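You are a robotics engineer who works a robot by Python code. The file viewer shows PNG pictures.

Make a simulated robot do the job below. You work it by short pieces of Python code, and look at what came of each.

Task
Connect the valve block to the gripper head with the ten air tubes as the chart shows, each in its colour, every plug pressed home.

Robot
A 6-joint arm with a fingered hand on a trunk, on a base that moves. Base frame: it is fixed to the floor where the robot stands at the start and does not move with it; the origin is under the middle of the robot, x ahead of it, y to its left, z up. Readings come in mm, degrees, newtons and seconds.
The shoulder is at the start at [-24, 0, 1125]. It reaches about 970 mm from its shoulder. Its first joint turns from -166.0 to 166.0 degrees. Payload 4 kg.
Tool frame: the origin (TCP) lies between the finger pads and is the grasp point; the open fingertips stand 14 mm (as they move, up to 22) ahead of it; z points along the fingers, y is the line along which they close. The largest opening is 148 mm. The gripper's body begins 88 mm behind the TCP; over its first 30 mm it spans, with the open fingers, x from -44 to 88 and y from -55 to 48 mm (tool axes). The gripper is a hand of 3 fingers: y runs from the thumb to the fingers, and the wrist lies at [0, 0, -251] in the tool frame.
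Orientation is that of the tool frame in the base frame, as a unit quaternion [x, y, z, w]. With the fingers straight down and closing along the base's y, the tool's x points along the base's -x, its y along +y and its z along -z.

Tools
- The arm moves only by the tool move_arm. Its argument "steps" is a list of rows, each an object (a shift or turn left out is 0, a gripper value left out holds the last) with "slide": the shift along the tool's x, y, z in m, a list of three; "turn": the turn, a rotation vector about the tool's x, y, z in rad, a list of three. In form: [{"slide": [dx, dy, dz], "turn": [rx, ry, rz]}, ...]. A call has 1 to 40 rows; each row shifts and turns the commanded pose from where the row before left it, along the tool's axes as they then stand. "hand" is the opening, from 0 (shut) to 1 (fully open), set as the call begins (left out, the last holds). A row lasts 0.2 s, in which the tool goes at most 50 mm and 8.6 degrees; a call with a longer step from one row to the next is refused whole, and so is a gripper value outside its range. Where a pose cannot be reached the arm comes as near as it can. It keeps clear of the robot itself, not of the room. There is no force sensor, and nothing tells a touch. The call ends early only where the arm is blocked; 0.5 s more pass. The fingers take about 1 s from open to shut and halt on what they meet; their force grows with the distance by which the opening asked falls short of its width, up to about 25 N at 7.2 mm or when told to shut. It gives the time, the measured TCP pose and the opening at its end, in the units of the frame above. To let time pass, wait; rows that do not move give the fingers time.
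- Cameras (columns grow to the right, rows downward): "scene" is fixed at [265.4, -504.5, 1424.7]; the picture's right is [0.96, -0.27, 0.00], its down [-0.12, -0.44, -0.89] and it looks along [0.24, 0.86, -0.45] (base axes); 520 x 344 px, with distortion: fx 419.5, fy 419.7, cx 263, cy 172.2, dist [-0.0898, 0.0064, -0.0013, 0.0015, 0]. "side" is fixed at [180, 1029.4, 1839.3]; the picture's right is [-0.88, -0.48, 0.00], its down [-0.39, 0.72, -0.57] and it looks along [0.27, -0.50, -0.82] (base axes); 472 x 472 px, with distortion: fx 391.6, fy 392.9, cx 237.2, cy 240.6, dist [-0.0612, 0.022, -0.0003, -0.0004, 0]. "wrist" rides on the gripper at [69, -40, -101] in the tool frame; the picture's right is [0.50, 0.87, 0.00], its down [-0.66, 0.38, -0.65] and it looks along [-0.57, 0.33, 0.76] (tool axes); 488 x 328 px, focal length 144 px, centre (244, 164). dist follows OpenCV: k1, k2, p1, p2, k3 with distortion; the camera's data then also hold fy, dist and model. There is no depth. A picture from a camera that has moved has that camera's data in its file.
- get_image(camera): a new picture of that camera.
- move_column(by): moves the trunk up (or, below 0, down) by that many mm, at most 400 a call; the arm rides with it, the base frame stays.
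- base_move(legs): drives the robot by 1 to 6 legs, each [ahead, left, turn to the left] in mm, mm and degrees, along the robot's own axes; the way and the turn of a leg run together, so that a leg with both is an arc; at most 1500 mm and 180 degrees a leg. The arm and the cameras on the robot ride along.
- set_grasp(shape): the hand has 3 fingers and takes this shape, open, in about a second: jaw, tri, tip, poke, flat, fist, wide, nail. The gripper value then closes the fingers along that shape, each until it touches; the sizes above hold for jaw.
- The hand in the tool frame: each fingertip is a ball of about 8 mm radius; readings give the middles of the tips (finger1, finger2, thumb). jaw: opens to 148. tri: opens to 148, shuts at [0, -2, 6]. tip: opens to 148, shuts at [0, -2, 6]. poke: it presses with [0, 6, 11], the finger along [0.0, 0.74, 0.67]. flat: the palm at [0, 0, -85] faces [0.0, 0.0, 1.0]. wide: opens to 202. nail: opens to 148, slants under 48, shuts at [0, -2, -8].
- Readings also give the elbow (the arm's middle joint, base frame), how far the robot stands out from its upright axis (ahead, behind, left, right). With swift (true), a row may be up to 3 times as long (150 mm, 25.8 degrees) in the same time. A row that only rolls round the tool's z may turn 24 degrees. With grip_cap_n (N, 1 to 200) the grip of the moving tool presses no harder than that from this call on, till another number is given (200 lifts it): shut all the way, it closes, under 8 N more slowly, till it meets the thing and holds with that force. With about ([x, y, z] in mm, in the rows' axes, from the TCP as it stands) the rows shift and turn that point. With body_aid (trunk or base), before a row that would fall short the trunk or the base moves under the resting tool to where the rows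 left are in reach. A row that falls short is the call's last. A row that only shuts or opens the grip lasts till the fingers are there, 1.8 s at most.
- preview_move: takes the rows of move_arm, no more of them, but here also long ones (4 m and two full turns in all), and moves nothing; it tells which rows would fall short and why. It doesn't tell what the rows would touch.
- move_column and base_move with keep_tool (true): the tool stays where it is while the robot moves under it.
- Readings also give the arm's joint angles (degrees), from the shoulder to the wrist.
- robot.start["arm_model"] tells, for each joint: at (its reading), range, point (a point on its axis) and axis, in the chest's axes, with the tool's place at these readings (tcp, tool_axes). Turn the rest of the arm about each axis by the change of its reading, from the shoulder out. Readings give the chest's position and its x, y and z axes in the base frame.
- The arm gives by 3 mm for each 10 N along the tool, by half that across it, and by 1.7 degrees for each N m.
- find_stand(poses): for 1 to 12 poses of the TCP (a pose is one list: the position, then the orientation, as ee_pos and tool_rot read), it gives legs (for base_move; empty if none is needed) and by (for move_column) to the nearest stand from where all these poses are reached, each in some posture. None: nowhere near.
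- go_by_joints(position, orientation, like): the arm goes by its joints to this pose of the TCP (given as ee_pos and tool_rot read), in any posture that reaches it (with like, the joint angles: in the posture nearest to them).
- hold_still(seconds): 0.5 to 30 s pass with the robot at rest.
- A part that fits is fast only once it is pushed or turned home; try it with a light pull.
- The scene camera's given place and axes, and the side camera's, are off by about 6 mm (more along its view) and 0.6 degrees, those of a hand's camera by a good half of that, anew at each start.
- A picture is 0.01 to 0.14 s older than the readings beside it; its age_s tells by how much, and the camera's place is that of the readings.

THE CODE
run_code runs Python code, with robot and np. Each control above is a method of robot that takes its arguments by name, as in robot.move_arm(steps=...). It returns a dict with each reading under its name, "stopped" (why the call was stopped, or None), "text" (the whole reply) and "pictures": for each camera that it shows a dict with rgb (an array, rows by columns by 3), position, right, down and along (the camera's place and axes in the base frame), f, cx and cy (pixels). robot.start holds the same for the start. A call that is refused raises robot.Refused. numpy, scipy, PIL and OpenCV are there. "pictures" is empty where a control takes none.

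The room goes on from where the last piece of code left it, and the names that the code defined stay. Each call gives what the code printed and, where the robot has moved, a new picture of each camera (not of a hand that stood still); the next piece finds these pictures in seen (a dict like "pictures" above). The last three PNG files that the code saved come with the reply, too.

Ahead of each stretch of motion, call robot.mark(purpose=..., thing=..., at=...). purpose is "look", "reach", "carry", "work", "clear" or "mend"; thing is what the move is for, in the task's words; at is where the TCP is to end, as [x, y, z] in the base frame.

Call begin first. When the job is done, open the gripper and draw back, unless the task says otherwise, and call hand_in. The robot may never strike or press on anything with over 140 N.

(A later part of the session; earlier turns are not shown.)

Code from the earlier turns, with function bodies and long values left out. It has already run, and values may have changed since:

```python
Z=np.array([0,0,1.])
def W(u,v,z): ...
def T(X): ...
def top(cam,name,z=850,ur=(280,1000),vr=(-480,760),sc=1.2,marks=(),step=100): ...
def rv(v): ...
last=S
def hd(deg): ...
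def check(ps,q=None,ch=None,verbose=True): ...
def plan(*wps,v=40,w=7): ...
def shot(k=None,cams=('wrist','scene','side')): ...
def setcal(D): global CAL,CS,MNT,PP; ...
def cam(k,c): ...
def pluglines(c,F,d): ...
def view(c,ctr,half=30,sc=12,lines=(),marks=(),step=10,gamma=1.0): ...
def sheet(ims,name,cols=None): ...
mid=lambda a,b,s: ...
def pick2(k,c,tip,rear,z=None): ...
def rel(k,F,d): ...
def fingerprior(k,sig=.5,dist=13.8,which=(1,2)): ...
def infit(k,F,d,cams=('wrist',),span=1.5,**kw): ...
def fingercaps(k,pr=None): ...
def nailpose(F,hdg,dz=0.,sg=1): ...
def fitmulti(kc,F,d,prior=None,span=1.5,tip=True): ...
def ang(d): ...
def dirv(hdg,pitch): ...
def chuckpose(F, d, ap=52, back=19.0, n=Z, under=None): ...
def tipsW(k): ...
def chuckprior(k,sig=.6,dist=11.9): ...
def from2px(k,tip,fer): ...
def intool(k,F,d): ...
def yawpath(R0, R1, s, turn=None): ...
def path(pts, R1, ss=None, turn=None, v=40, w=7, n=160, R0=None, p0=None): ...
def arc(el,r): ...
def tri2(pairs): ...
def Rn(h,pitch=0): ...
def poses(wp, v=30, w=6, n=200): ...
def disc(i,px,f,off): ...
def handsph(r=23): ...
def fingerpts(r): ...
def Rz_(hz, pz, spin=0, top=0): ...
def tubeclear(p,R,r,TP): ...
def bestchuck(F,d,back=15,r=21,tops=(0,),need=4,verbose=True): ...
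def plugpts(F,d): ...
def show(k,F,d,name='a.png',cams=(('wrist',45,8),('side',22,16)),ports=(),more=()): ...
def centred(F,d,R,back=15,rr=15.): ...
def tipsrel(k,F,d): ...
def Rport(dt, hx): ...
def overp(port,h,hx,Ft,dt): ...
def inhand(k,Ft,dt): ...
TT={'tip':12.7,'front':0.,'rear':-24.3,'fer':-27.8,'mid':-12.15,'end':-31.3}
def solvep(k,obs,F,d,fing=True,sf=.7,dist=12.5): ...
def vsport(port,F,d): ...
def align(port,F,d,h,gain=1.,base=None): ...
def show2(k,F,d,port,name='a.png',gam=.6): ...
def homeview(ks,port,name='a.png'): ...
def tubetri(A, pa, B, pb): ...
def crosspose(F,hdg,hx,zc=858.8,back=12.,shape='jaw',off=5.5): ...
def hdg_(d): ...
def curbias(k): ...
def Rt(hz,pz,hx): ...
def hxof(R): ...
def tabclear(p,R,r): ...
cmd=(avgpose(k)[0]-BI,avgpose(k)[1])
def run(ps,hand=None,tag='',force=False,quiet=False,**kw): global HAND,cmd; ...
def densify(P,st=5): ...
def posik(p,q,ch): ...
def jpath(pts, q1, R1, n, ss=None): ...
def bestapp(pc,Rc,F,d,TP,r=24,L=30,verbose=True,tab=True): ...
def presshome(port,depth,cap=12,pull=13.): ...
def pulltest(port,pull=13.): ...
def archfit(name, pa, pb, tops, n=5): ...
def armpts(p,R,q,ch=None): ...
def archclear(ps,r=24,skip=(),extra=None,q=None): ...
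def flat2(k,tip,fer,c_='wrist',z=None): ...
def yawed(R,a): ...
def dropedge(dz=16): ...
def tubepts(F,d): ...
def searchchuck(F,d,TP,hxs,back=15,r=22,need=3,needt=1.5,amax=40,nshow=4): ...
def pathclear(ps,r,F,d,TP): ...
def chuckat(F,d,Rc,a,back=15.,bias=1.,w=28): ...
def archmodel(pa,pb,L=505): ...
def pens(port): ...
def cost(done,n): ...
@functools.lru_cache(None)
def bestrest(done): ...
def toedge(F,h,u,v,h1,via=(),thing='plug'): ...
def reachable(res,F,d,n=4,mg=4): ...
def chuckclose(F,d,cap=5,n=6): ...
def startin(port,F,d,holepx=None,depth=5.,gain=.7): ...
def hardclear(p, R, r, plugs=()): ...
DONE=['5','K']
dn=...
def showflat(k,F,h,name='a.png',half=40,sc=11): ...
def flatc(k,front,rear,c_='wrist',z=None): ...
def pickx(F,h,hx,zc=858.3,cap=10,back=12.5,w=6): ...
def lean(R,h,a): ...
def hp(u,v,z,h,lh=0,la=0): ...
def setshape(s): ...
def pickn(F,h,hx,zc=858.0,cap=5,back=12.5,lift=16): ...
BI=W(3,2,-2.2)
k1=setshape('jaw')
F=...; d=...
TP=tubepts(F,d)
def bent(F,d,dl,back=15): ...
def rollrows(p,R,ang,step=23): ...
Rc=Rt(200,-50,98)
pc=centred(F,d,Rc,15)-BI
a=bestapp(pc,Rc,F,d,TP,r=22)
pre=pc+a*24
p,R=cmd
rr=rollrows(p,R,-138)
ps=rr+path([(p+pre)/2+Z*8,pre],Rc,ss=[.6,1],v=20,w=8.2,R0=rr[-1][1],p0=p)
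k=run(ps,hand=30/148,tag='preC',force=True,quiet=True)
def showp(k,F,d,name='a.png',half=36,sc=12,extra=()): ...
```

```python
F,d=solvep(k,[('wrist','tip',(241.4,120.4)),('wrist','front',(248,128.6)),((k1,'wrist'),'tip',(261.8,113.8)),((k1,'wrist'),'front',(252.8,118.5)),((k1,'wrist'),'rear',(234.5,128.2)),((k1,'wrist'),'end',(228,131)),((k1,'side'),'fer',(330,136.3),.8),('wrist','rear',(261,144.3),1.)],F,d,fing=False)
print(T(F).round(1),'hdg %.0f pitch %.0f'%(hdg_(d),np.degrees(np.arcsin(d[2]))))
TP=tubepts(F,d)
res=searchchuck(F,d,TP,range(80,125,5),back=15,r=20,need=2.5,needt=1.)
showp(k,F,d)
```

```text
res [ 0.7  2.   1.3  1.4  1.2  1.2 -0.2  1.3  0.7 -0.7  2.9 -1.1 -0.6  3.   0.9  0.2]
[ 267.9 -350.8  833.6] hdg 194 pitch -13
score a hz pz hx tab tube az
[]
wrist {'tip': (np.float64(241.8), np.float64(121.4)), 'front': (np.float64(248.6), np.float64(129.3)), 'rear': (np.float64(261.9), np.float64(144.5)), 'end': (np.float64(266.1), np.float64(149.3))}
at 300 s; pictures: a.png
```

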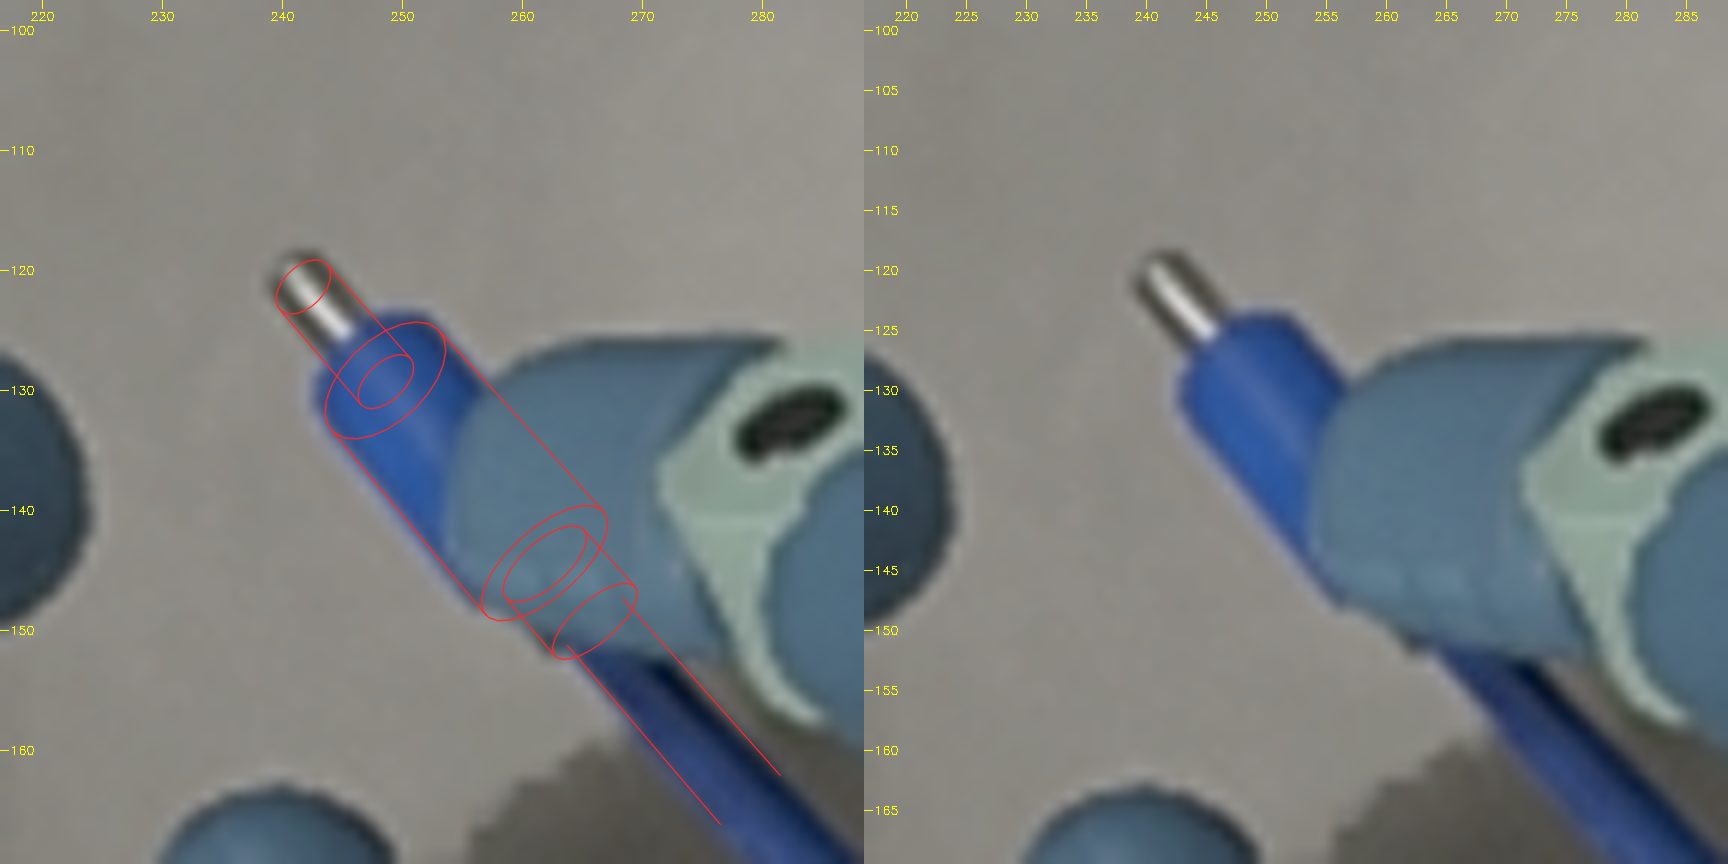

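```python
C=F-12*d; d=dirv(194,-16); F=C+12*d; TP=tubepts(F,d)
res=searchchuck(F,d,TP,range(90,110,5),back=14,r=21,need=2.5,needt=1.,amax=48)
BI=W(3,3,-2.8)
x=[r_ for r_ in res if 190<=r_[2]<=205][0]; print(np.round(x))
Rc=Rt(*x[2:5]); pc=centred(F,d,Rc,14)-BI
a=bestapp(pc,Rc,F,d,TP,r=22)
ps=poses([(pc+a*14,Rc),(pc,Rc)],v=10); print(pathclear(ps,22,F,d,TP),T(pc-cmd[0]))
```

```text
score a hz pz hx tab tube az
[[ 34.  37. 219. -46. 100.   3.   9. 284.]
 [ 36.  39. 219. -49. 100.   4.   9. 281.]
 [ 36.  39. 224. -46. 100.   4.   8. 286.]
 [ 36.  39. 199. -55.  95.   3.  10. 264.]]
[ 36.  39. 199. -55.  95.   3.  10. 264.]
[[  4.3 105.   80.    6.4   8.6   4. ]
 [  4.3  90.   80.    6.3   8.5   4. ]
 [  4.3 120.   80.    6.6   8.7   4. ]]
[4.4 9.1 3.7] [ -7.34   0.14 -31.66]
at 300 s; pictures: none, as the robot has not moved
```

```python
k=run(ps,tag='atC',force=True,quiet=True); tipsrel(k,F,d)
k=run([cmd]*3,hand=0,tag='chuck0',force=True,quiet=True,grip_cap_n=4); shot(k,('wrist',)); tipsrel(k,F,d)
assert 8<last['grip_width']<17
Cn=F-14*d+hd(192)*18-Z*13; dn=dirv(193,-30)
Rn_=Rt(196,-46,97); pn=centred(Cn+14*dn,dn,Rn_,14)-BI
print('tab',tabclear(pn+BI,Rn_,22))
robot.mark(purpose='work',thing='plug of the second blue tube, drawn further over the edge',at=[float(x) for x in pn])
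k=run(plan((pn,Rn_),v=9,w=4),tag='pullout',force=True,quiet=True); shot(k,('wrist',)); kA=k
k=run([cmd]*2,hand=27/148,tag='ease',force=True,quiet=True); shot()
F,d=Cn+14*dn,dn
showp(k,F,d,extra=('side',))
```

```text
t=301.8 stop: None TCP(uvz) [ 283.9  -344.97  842.8 ] err(uvz) [ 3.23  3.79 -3.56] rot [ 0.16 -0.06 -0.05] w 29.9 [[20.3, 10.9, 5.2], [-19.8, 10.9, 4.8], [-0.4, -22.8, 5.4]] q [ 48.  51.  87. -32.  56. -30.]
Traceback (most recent call last):
  File "code183", line 1, in <module>
    k=run(ps,tag='atC',force=True,quiet=True); tipsrel(k,F,d)
                                               ~~~~~~~^^^^^^^
  File "code84", line 8, in tipsrel
    q=tipsW(k)-F; ax=q@d; print('tips: dist to axis',np.linalg.norm(q-np.outer(ax,d),axis=1).round(1),'along',ax.round(1))
      ~~~~~^^^
  File "code51", line 3, in tipsW
    p,R=avgpose(k); return p+np.array(LOG[k]['r']['fingertips'])@R.T
        ~~~~~~~^^^
  File "code12", line 11, in avgpose
    e=LOG[k]; p,R=pose(e['r']); c=Cam(e['pics']['wrist']); R2=c.R.T@MR; p2=c.p-R2@MP; p3,R3=fk(qj(e['r']),chest(e['r']))[:2]
                                      ~~~~~~~~~^^^^^^^^^
KeyError: 'wrist'
at 302 s; pictures: scene, wrist, side
```

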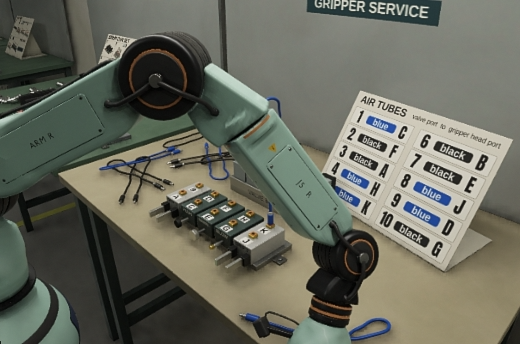

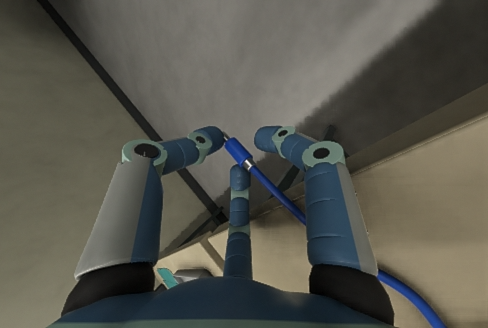

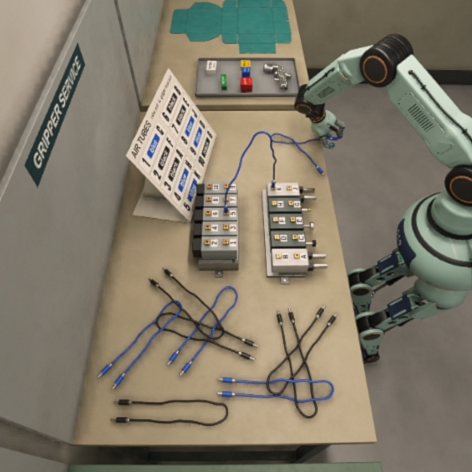

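```python
_run0=run
def run(ps,hand=None,tag='',force=True,quiet=True,**kw):
    k=_run0(ps,hand=hand,tag=tag,force=force,quiet=quiet,**kw); shot(k); return k
k=shot(); tipsrel(k,F,d); kB=k
print({n:tuple(cam(k,'wrist').proj(F+TT[n]*d).round(1).tolist()) for n in ('tip','front','rear','end')})
k=run([cmd]*3,hand=0,tag='chuck0',grip_cap_n=4); tipsrel(k,F,d)
assert 8<last['grip_width']<17
Cn=F-14*d+hd(192)*18-Z*13; dn=dirv(193,-30)
Rn_=Rt(196,-46,97); pn=centred(Cn+14*dn,dn,Rn_,14)-BI
print('tab',tabclear(pn+BI,Rn_,22))
robot.mark(purpose='work',thing='plug of the second blue tube, drawn further over the edge',at=[float(x) for x in pn])
k=run(plan((pn,Rn_),v=9,w=4),tag='pullout'); kA=k
sheet([view(cam(kk,'wrist'),(240,150),36,8,gamma=.7,step=5) for kk in (kB,kB+1,kA)],'a.png',3)
```

```text
tips: dist to axis [21.7 20.3 19.6] along [-22.7 -20.2   0.1]
{'tip': (224.0, 133.3), 'front': (231.9, 142.6), 'rear': (247.4, 160.9), 'end': (252.3, 166.7)}
t=303.4 stop: None TCP(uvz) [ 283.81 -344.92  842.8 ] err(uvz) [ 3.14  3.83 -3.56] rot [ 0.18 -0.03  0.05] w 10.7 [[12.1, 6.0, 6.7], [-12.1, 7.0, 5.6], [0.1, -12.5, 5.2]] q [ 48.  51.  87. -32.  56. -30.]
tips: dist to axis [13.6 11.8 11.8] along [-17.7 -17.5  -6.4]
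tab -1.2068287289000903
t=304.9 stop: None TCP(uvz) [ 267.16 -347.61  828.4 ] err(uvz) [ 2.87  5.35 -2.91] rot [ 0.03 -0.37 -0.17] w 10.6 [[12.1, 6.0, 6.7], [-11.5, 5.1, 5.4], [0.1, -11.0, 5.3]] q [ 46.  57.  82. -37.  64. -29.]
at 305 s; pictures: scene, wrist, side, a.png
```

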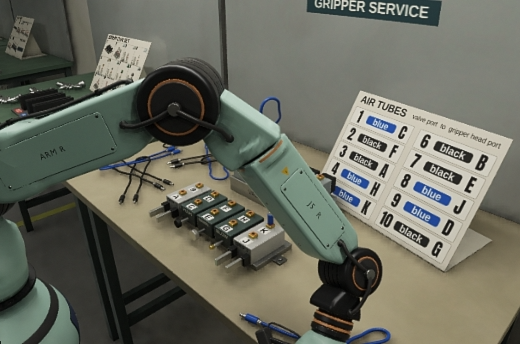

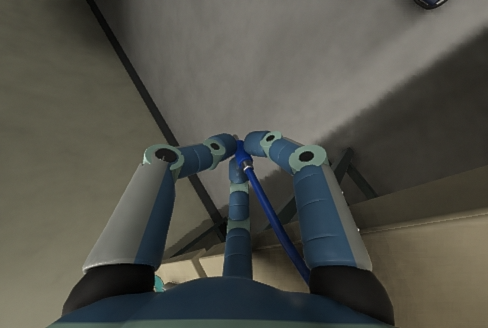

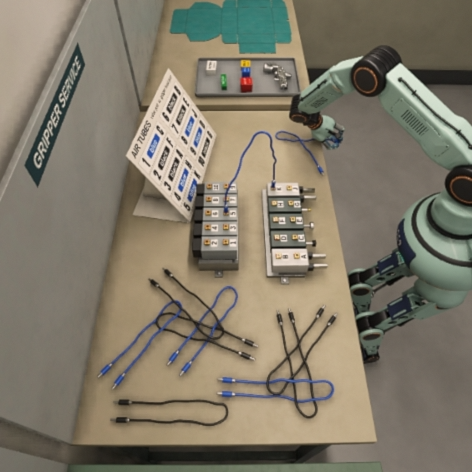

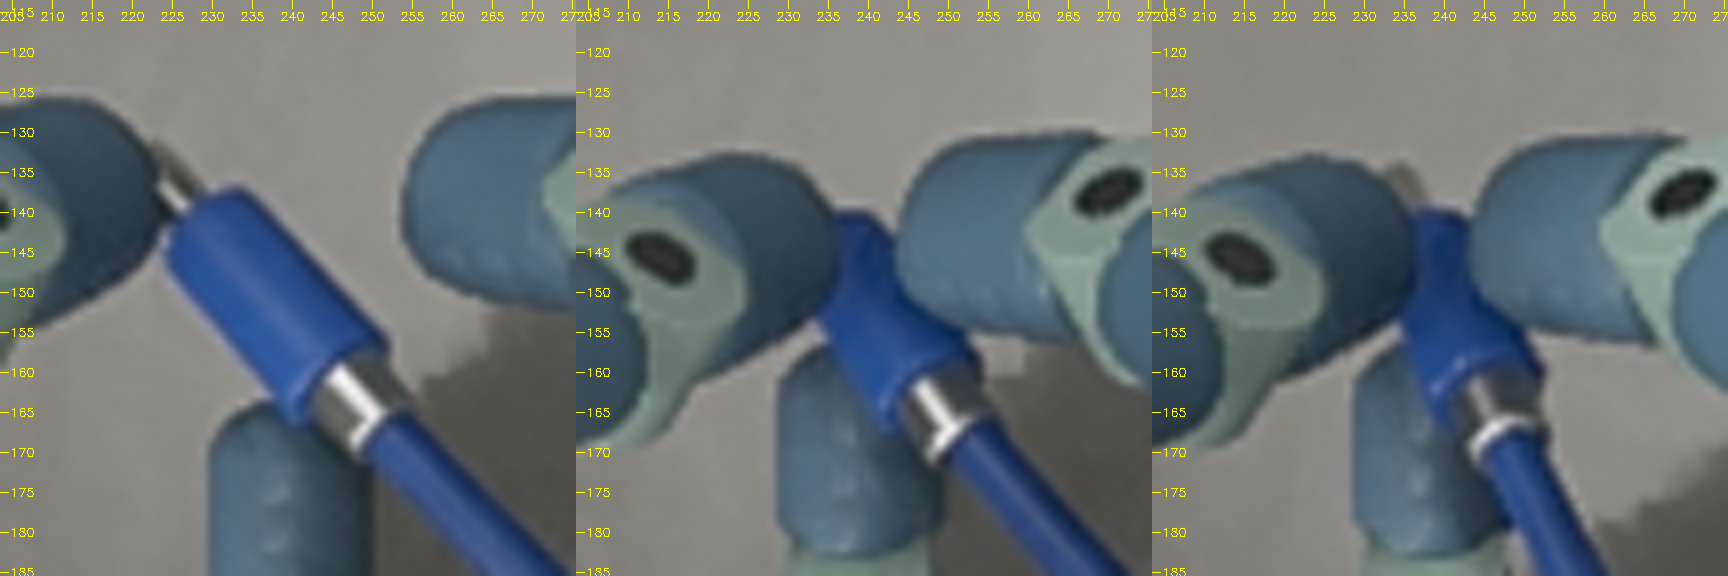

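```python
F,d=solvep(k,[('wrist','tip',(234.8,136.3)),('wrist','rear',(245.6,162.5),.8),('wrist','end',(248.3,169))],Cn+14*dn,dn)
Ft,dt=intool(k,F,d); tipsrel(k,F,d); print(T(F).round(1),hdg_(d),np.degrees(np.arcsin(d[2])))
showp(k,F,d)
sheet([top(cam(k,'side'),None,z=853,ur=(200,800),vr=(-520,100),sc=1.2)],'b.png',1)
```

```text
res [ 0.1 -0.1  0.2  0.3 -0.  -0.2  0.2 -0.  -0.2 -0.1]
in tool F [-0.45 -1.52 16.6 ] d [-0.07 -0.28  0.96] a' 73 az -104
tips: dist to axis [12.5 12.3 12.2] along [-12.5 -11.8  -8.2]
[ 255.4 -352.2  817.3] 197.61625732640005 -29.813968613985313
wrist {'tip': (np.float64(234.8), np.float64(136.3)), 'front': (np.float64(238.3), np.float64(144.8)), 'rear': (np.float64(245.8), np.float64(162.7)), 'end': (np.float64(248.3), np.float64(168.9))}
at 305 s; pictures: a.png, b.png
```

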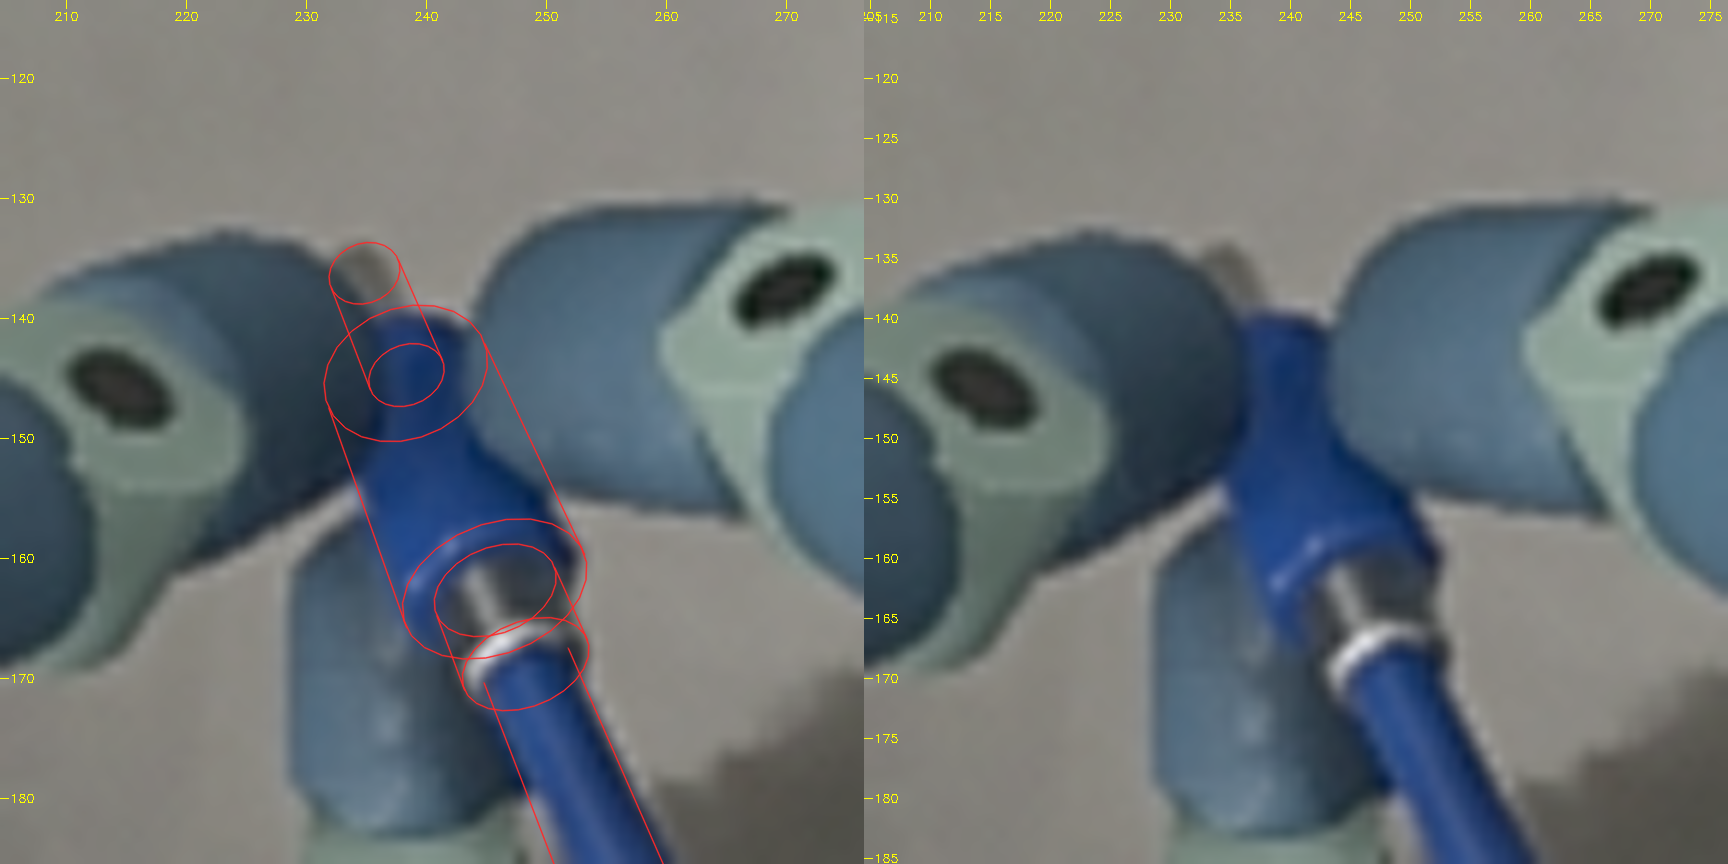

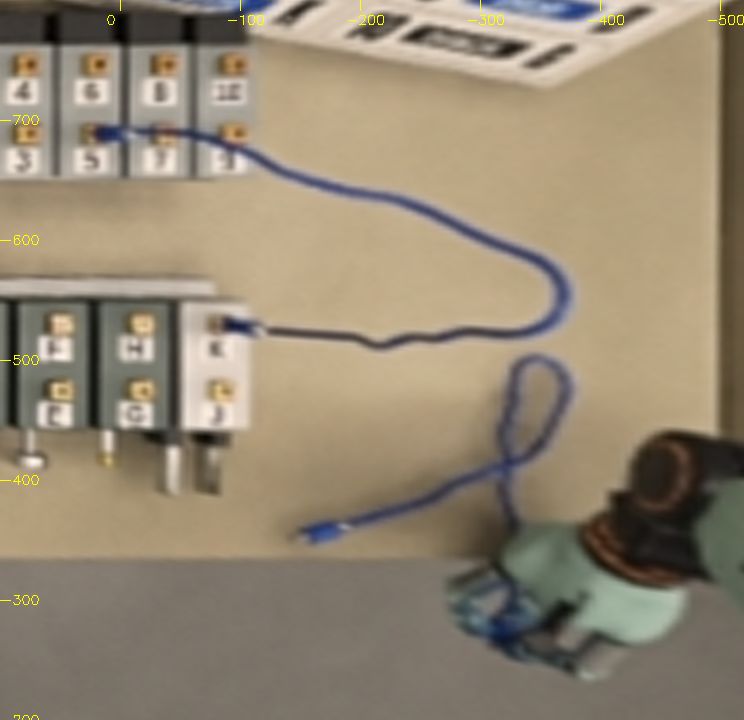

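```python
dt2=np.array([-.08,-.36,.93]); dt2/=np.linalg.norm(dt2); Ft2=6*Z+10.6*dt2+np.array([0,1.3,0])
g=overp('H',13,-20,Ft2,dt2)
wp=[(W(268,-345,875),Rt(193,-48,93)),(W(305,-275,925),Rt(163,-50,63)),(W(375,-140,972),Rt(122,-54,22)),(W(440,-10,985),Rt(95,-66,-3)),(W(500,58,982),Rt(80,-88,-17)),(g[0]+W(-6,10,8),mid(Rt(80,-88,-17),g[1],.85)),g]
ps=poses(wp,v=36,w=7.5); print(archclear(ps,14),[int(hardclear(p,R,14,DONE)) for p,R in ps]); ok=check(ps)
```

```text
[235, 247, 251, 253, 239, 221, 203, 187, 171, 155, 136, 115, 90, 65, 39, 10, -12, 7, 20, 18, 19, 21, 15, 13] [14, 35, 45, 50, 55, 60, 67, 75, 84, 92, 99, 94, 73, 62, 61, 59, 55, 53, 54, 54, 50, 41, 32, 26]
rows 24 ik True margin 25 maxdq 15 min|j5| 45 clear 12 table:fing q [  0.  27. 102. -28.  51. 129.]
at 305 s; pictures: none, as the robot has not moved
```

```python
wp=[(W(268,-345,875),Rt(193,-48,93)),(W(305,-275,925),Rt(163,-50,63)),(W(365,-140,972),Rt(122,-55,22)),(W(425,-5,985),Rt(90,-70,-3)),(W(490,60,982),Rt(60,-88,-17)),(g[0]+W(-6,10,8),mid(Rt(60,-88,-17),g[1],.88)),g]
ps=poses(wp,v=36,w=7.5); ac=archclear(ps,14); print(ac)
assert min(ac)>5
robot.mark(purpose='carry',thing='blue tube 4-H, plug to port H',at=[float(x) for x in g[0]])
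k=run(ps,tag='hoverH',quiet=False,grip_cap_n=4.5); print('bias',T(curbias(k)).round(1))
F,d=inhand(k,Ft2,dt2); show2(k,F,d,'H')
```

```text
[236, 247, 251, 253, 236, 218, 200, 184, 169, 153, 135, 112, 88, 63, 38, 14, 9, 29, 25, 23, 23, 15, 13]
rows 23 ik True margin 27 maxdq 17 min|j5| 44 clear 12 table:fing q [  0.  27. 102. -28.  51. 129.]
t=310.3 stop: None TCP(uvz) [539.1  34.6 956.9] err(uvz) [ 3.35  2.42 -2.25] rot [ 0.09  0.1  -0.21] w 9.5 [[12.3, 6.5, 6.5], [-12.6, 7.3, 6.4], [0.1, -11.0, 5.3]] q [  0.  28. 100. -28.  51. 129.]
bias [ 3.7  2.3 -2.3]
at 310 s; pictures: scene, wrist, side, a.png
```

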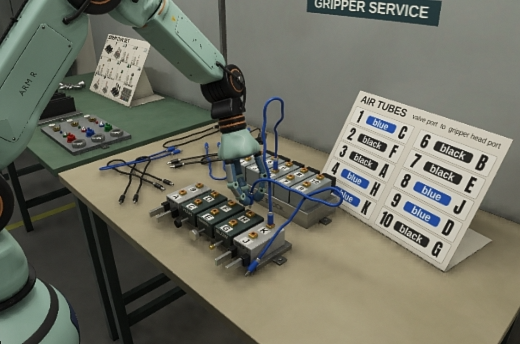

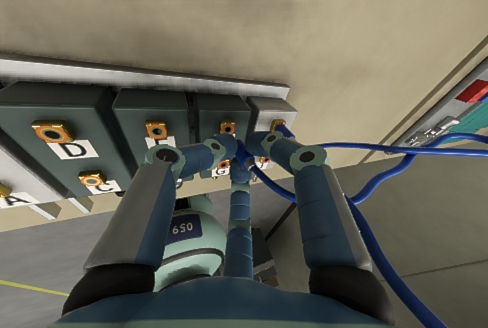

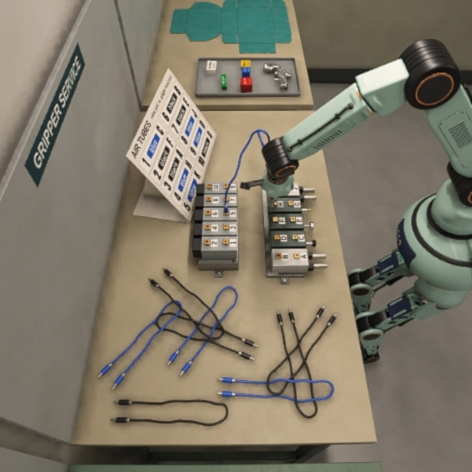

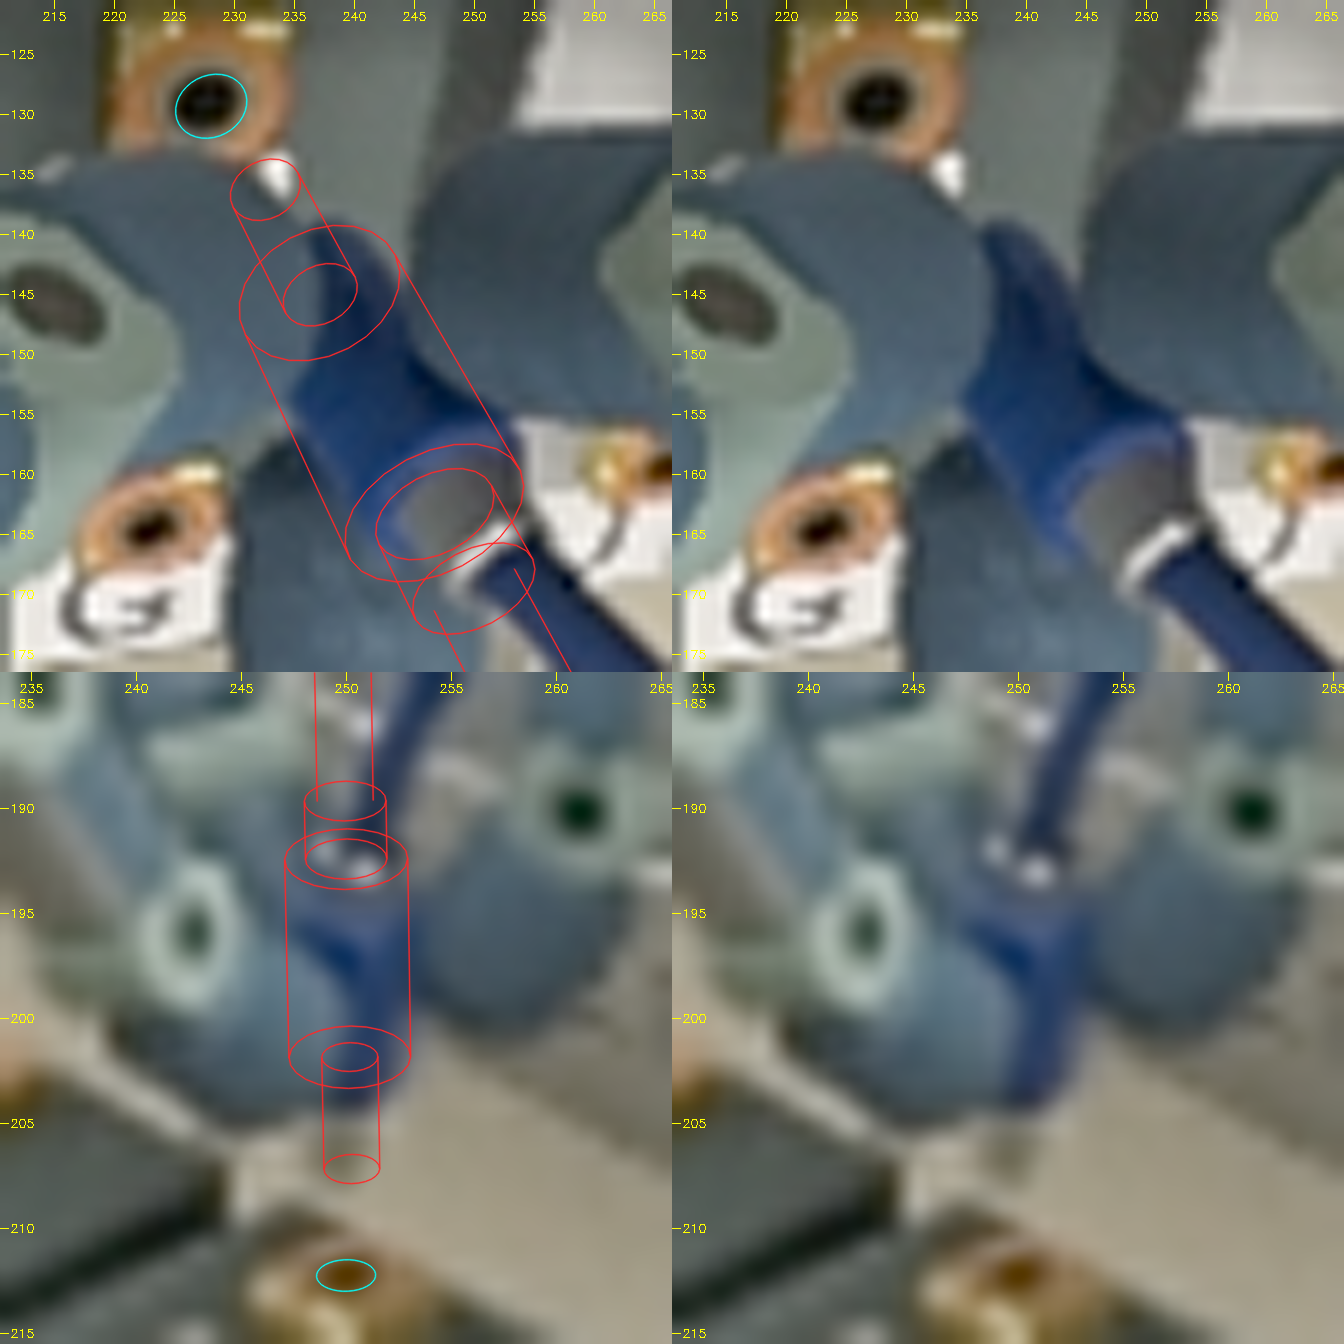

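```python
F,d=solvep(k,[('wrist','tip',(232,135.8),.7),('wrist','front',(236.3,144),.8),('wrist','rear',(247.8,162),.6),('wrist','end',(251.5,167.6)),('scene','tip',(249.2,206.8),.4),('scene','front',(250,202.6),.4),('scene','end',(250.8,191.6),.4)],F,d)
Ft,dt=intool(k,F,d); vsport('H',F,d); tipsrel(k,F,d)
show2(k,F,d,'H')
cs=cam(k,'scene'); sheet([view(cs,(285,215),70,6),view(cam(k,'side'),(262,170),70,6)],'b.png',2)
```

```text
res [-1.7 -0.2  0.1  0.3  0.2 -0.1  0.6  0.5  1.3  2.5 -0.1  0.2 -0.7 -1.5 -0.1  0.4 -0.3  0.4]
in tool F [-1.57 -2.99 17.77] d [-0.1  -0.43  0.9 ] a' 64 az -103
tip end - port (uvz) [ 0.1  0.5 11.5] tilt uv deg [0.1 4.9]
tips: dist to axis [12.8 13.2 12.7] along [-15.6 -13.5  -7.9]
at 310 s; pictures: a.png, b.png
```

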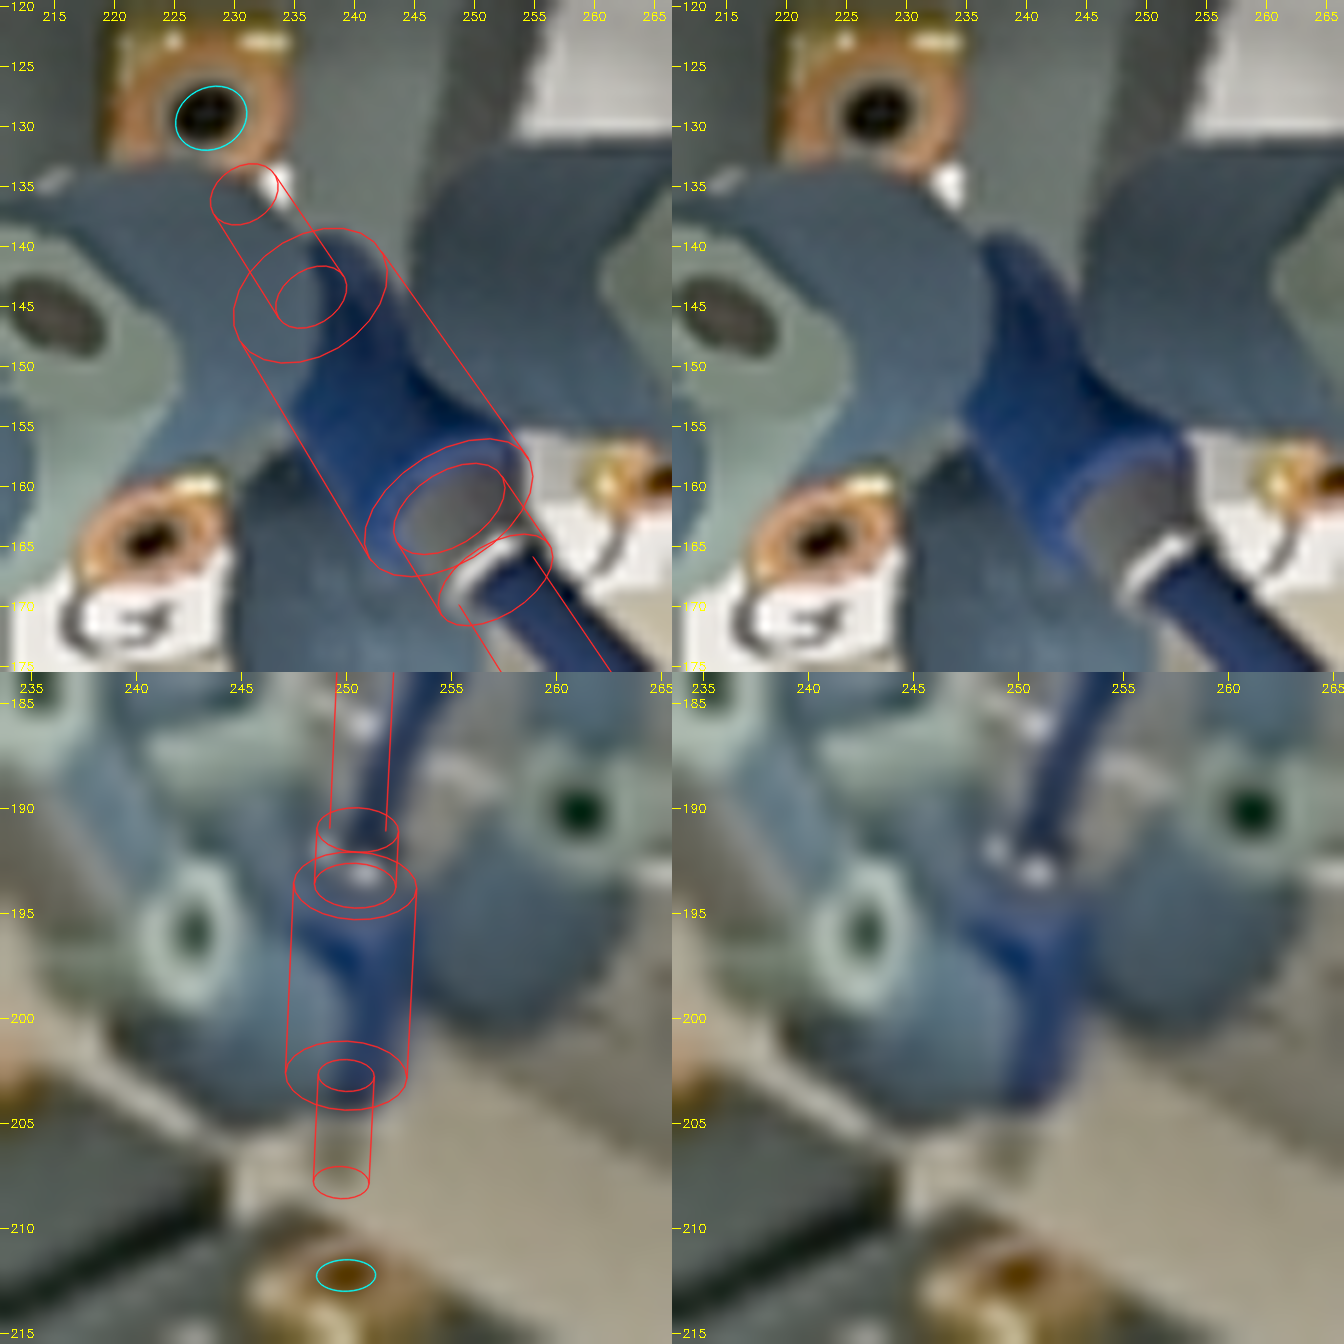

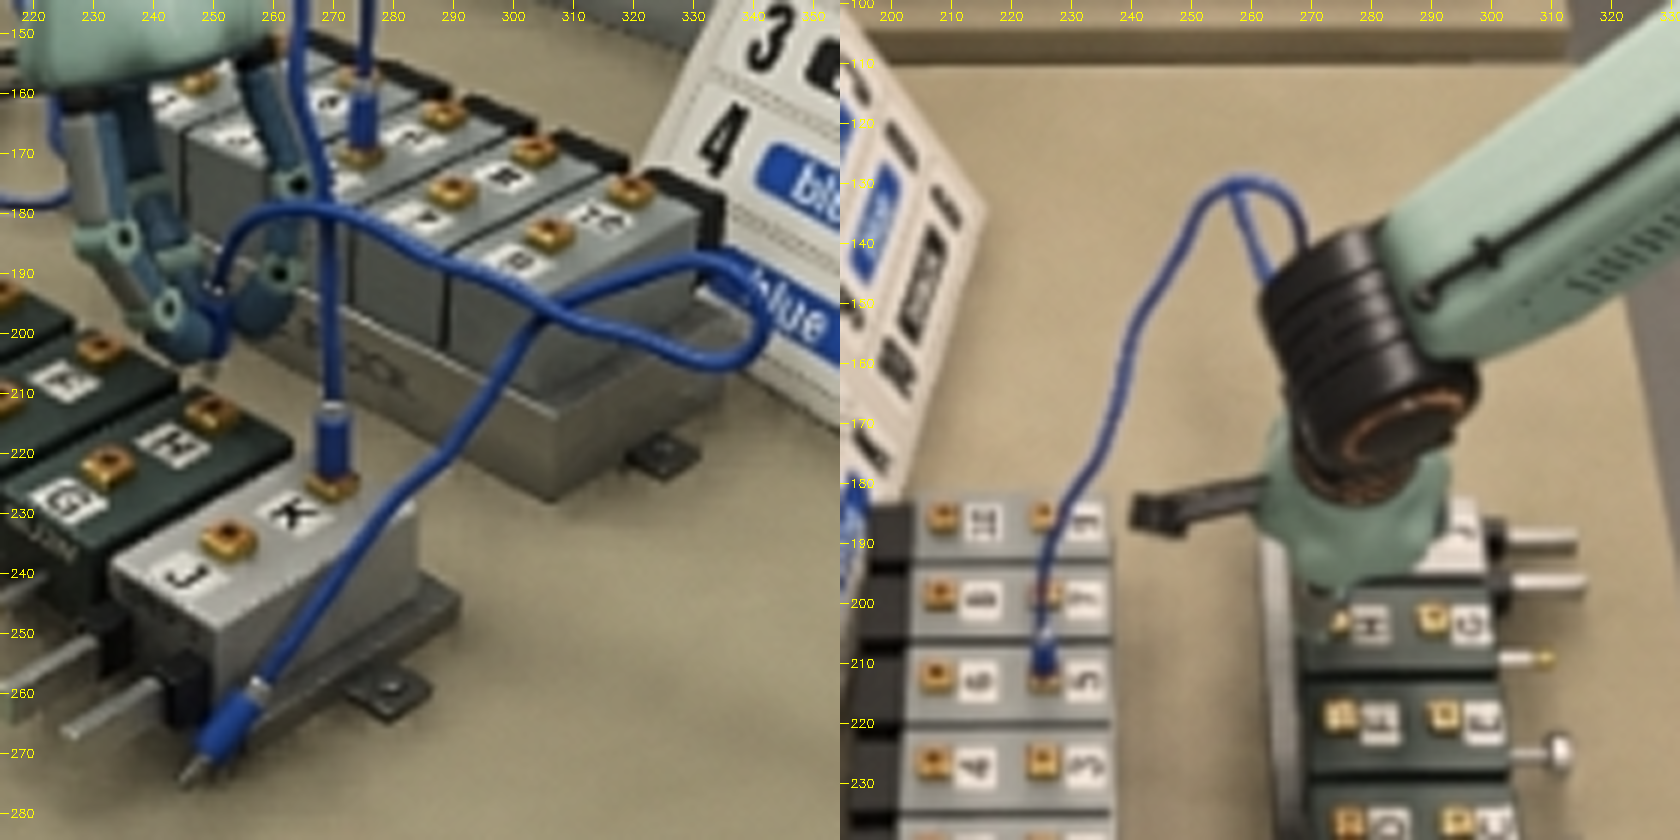

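```python
g=align('H',F,d,2.5,.8)
robot.mark(purpose='carry',thing='blue tube 4-H, plug to port H',at=[float(x) for x in g[0]])
k=run(plan(g,v=6,w=3),tag='alignH'); BI0=curbias(k); print('bias',T(BI0).round(1))
F,d=inhand(k,Ft,dt); vsport('H',F,d); show2(k,F,d,'H')
for c_ in ('wrist','scene'): print(c_,{n:tuple(cam(k,c_).proj(F+TT[n]*d).round(1).tolist()) for n in ('tip','front','rear','end')},cam(k,c_).proj(PP['H']).round(1))
```

```text
t=311.3 stop: None TCP(uvz) [540.07  35.31 947.6 ] err(uvz) [ 4.33  1.32 -2.44] rot [ 0.22 -0.16 -0.14] w 9.6 [[12.3, 6.5, 6.5], [-12.6, 7.3, 6.4], [0.1, -11.0, 5.3]] q [ -2.  29. 101. -33.  52. 135.]
bias [ 4.2  1.8 -2.3]
tip end - port (uvz) [ 0.7 -0.3  2.7] tilt uv deg [0.3 1.1]
wrist {'tip': (230.8, 135.7), 'front': (236.4, 144.3), 'rear': (247.9, 161.9), 'end': (251.8, 167.9)} [229.5 134.8]
scene {'tip': (250.3, 211.2), 'front': (250.2, 206.0), 'rear': (250.1, 196.7), 'end': (250.1, 194.0)} [250.  212.2]
at 311 s; pictures: scene, wrist, side, a.png
```

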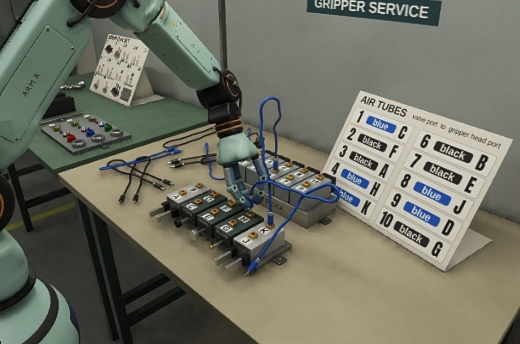

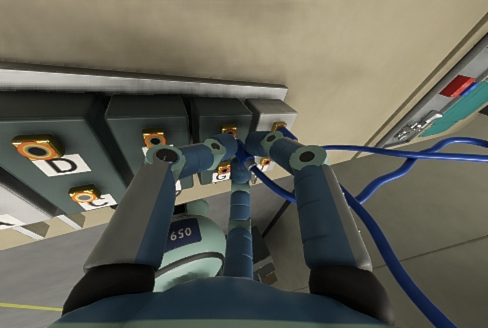

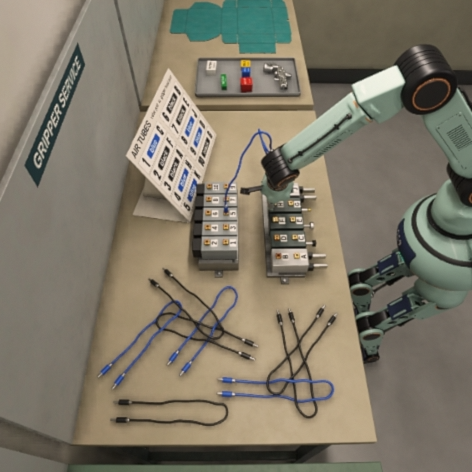

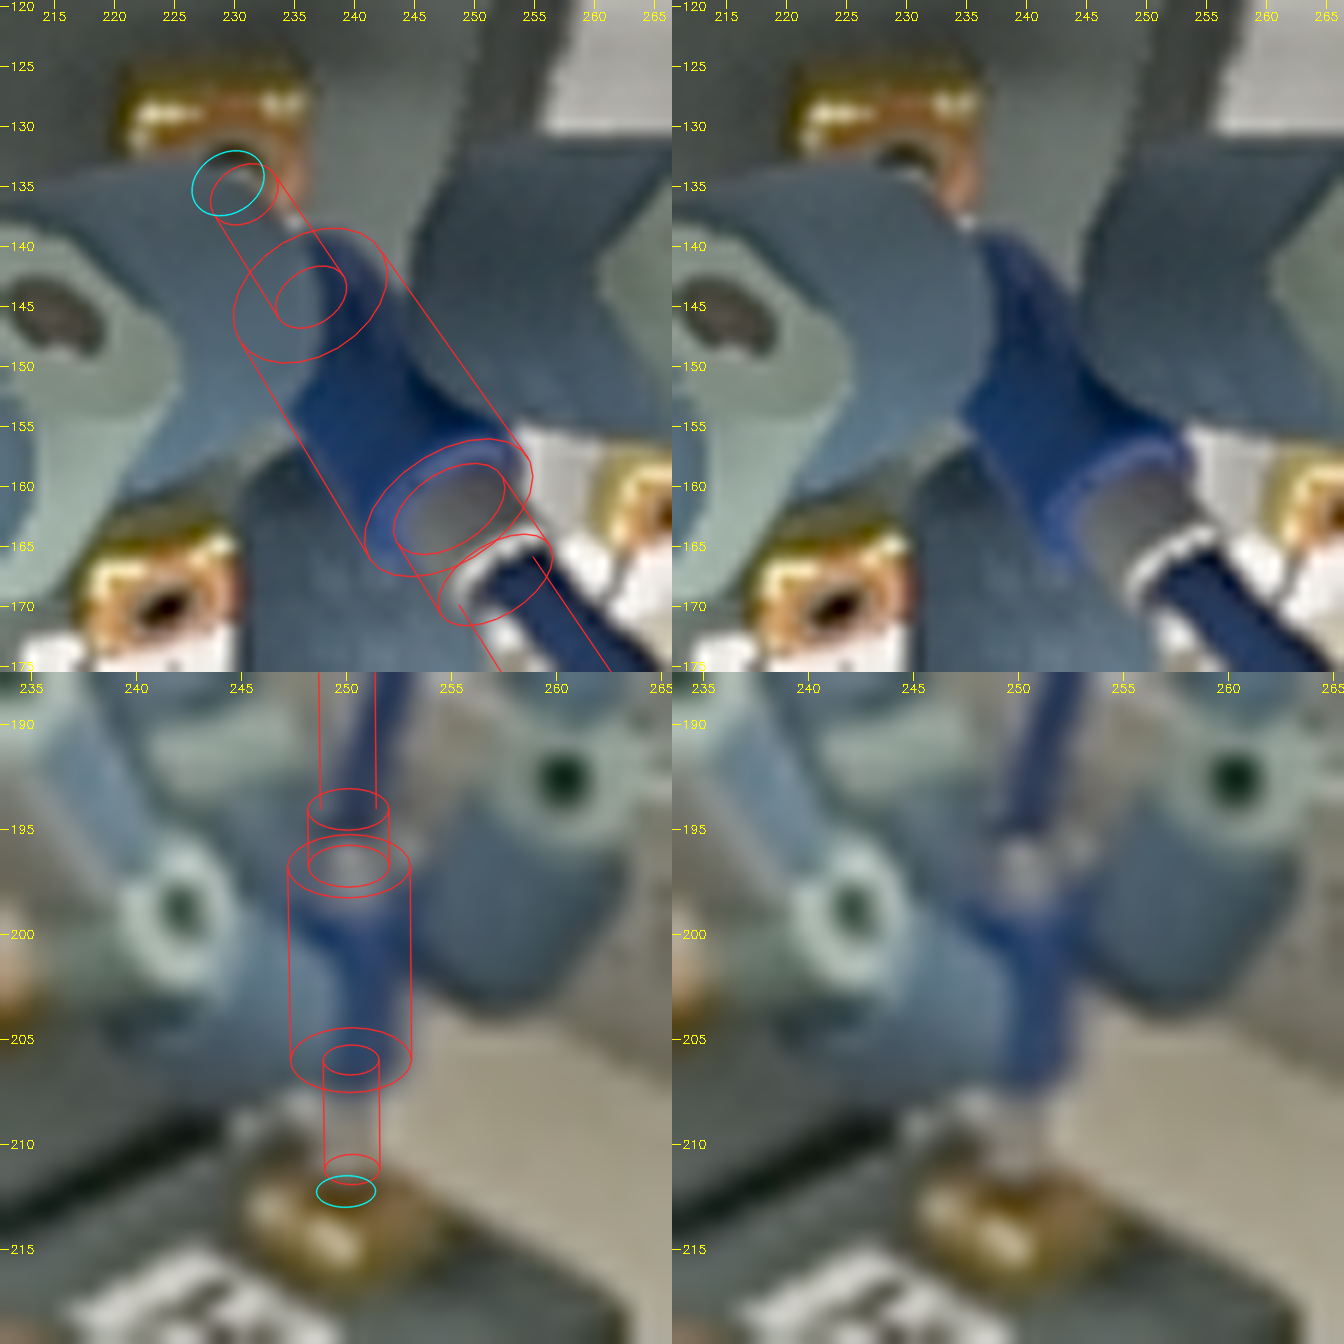

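```python
robot.mark(purpose='work',thing='blue tube 4-H, plug into port H',at=[float(x) for x in cmd[0]-Z*20])
k=startin('H',F+W(-.2,0,0),d,depth=5.,gain=.0)
```

```text
shift [-0.5  0.3 -0.7]
t=312.8 stop: None TCP(uvz) [538.96  38.23 943.8 ] err(uvz) [3.68 3.89 1.42] rot [ 0.04 -0.21 -0.11] w 10.7 [[12.3, 6.5, 6.5], [-10.9, 9.3, 6.0], [0.2, -9.7, 4.8]] q [ -2.  29. 101. -34.  51. 136.]
give [-0.2  0.8  3.6]
tip end - port (uvz) [ 0.   0.7 -1.4] tilt uv deg [0.4 1. ]
at 313 s; pictures: scene, wrist, side, a.png
```

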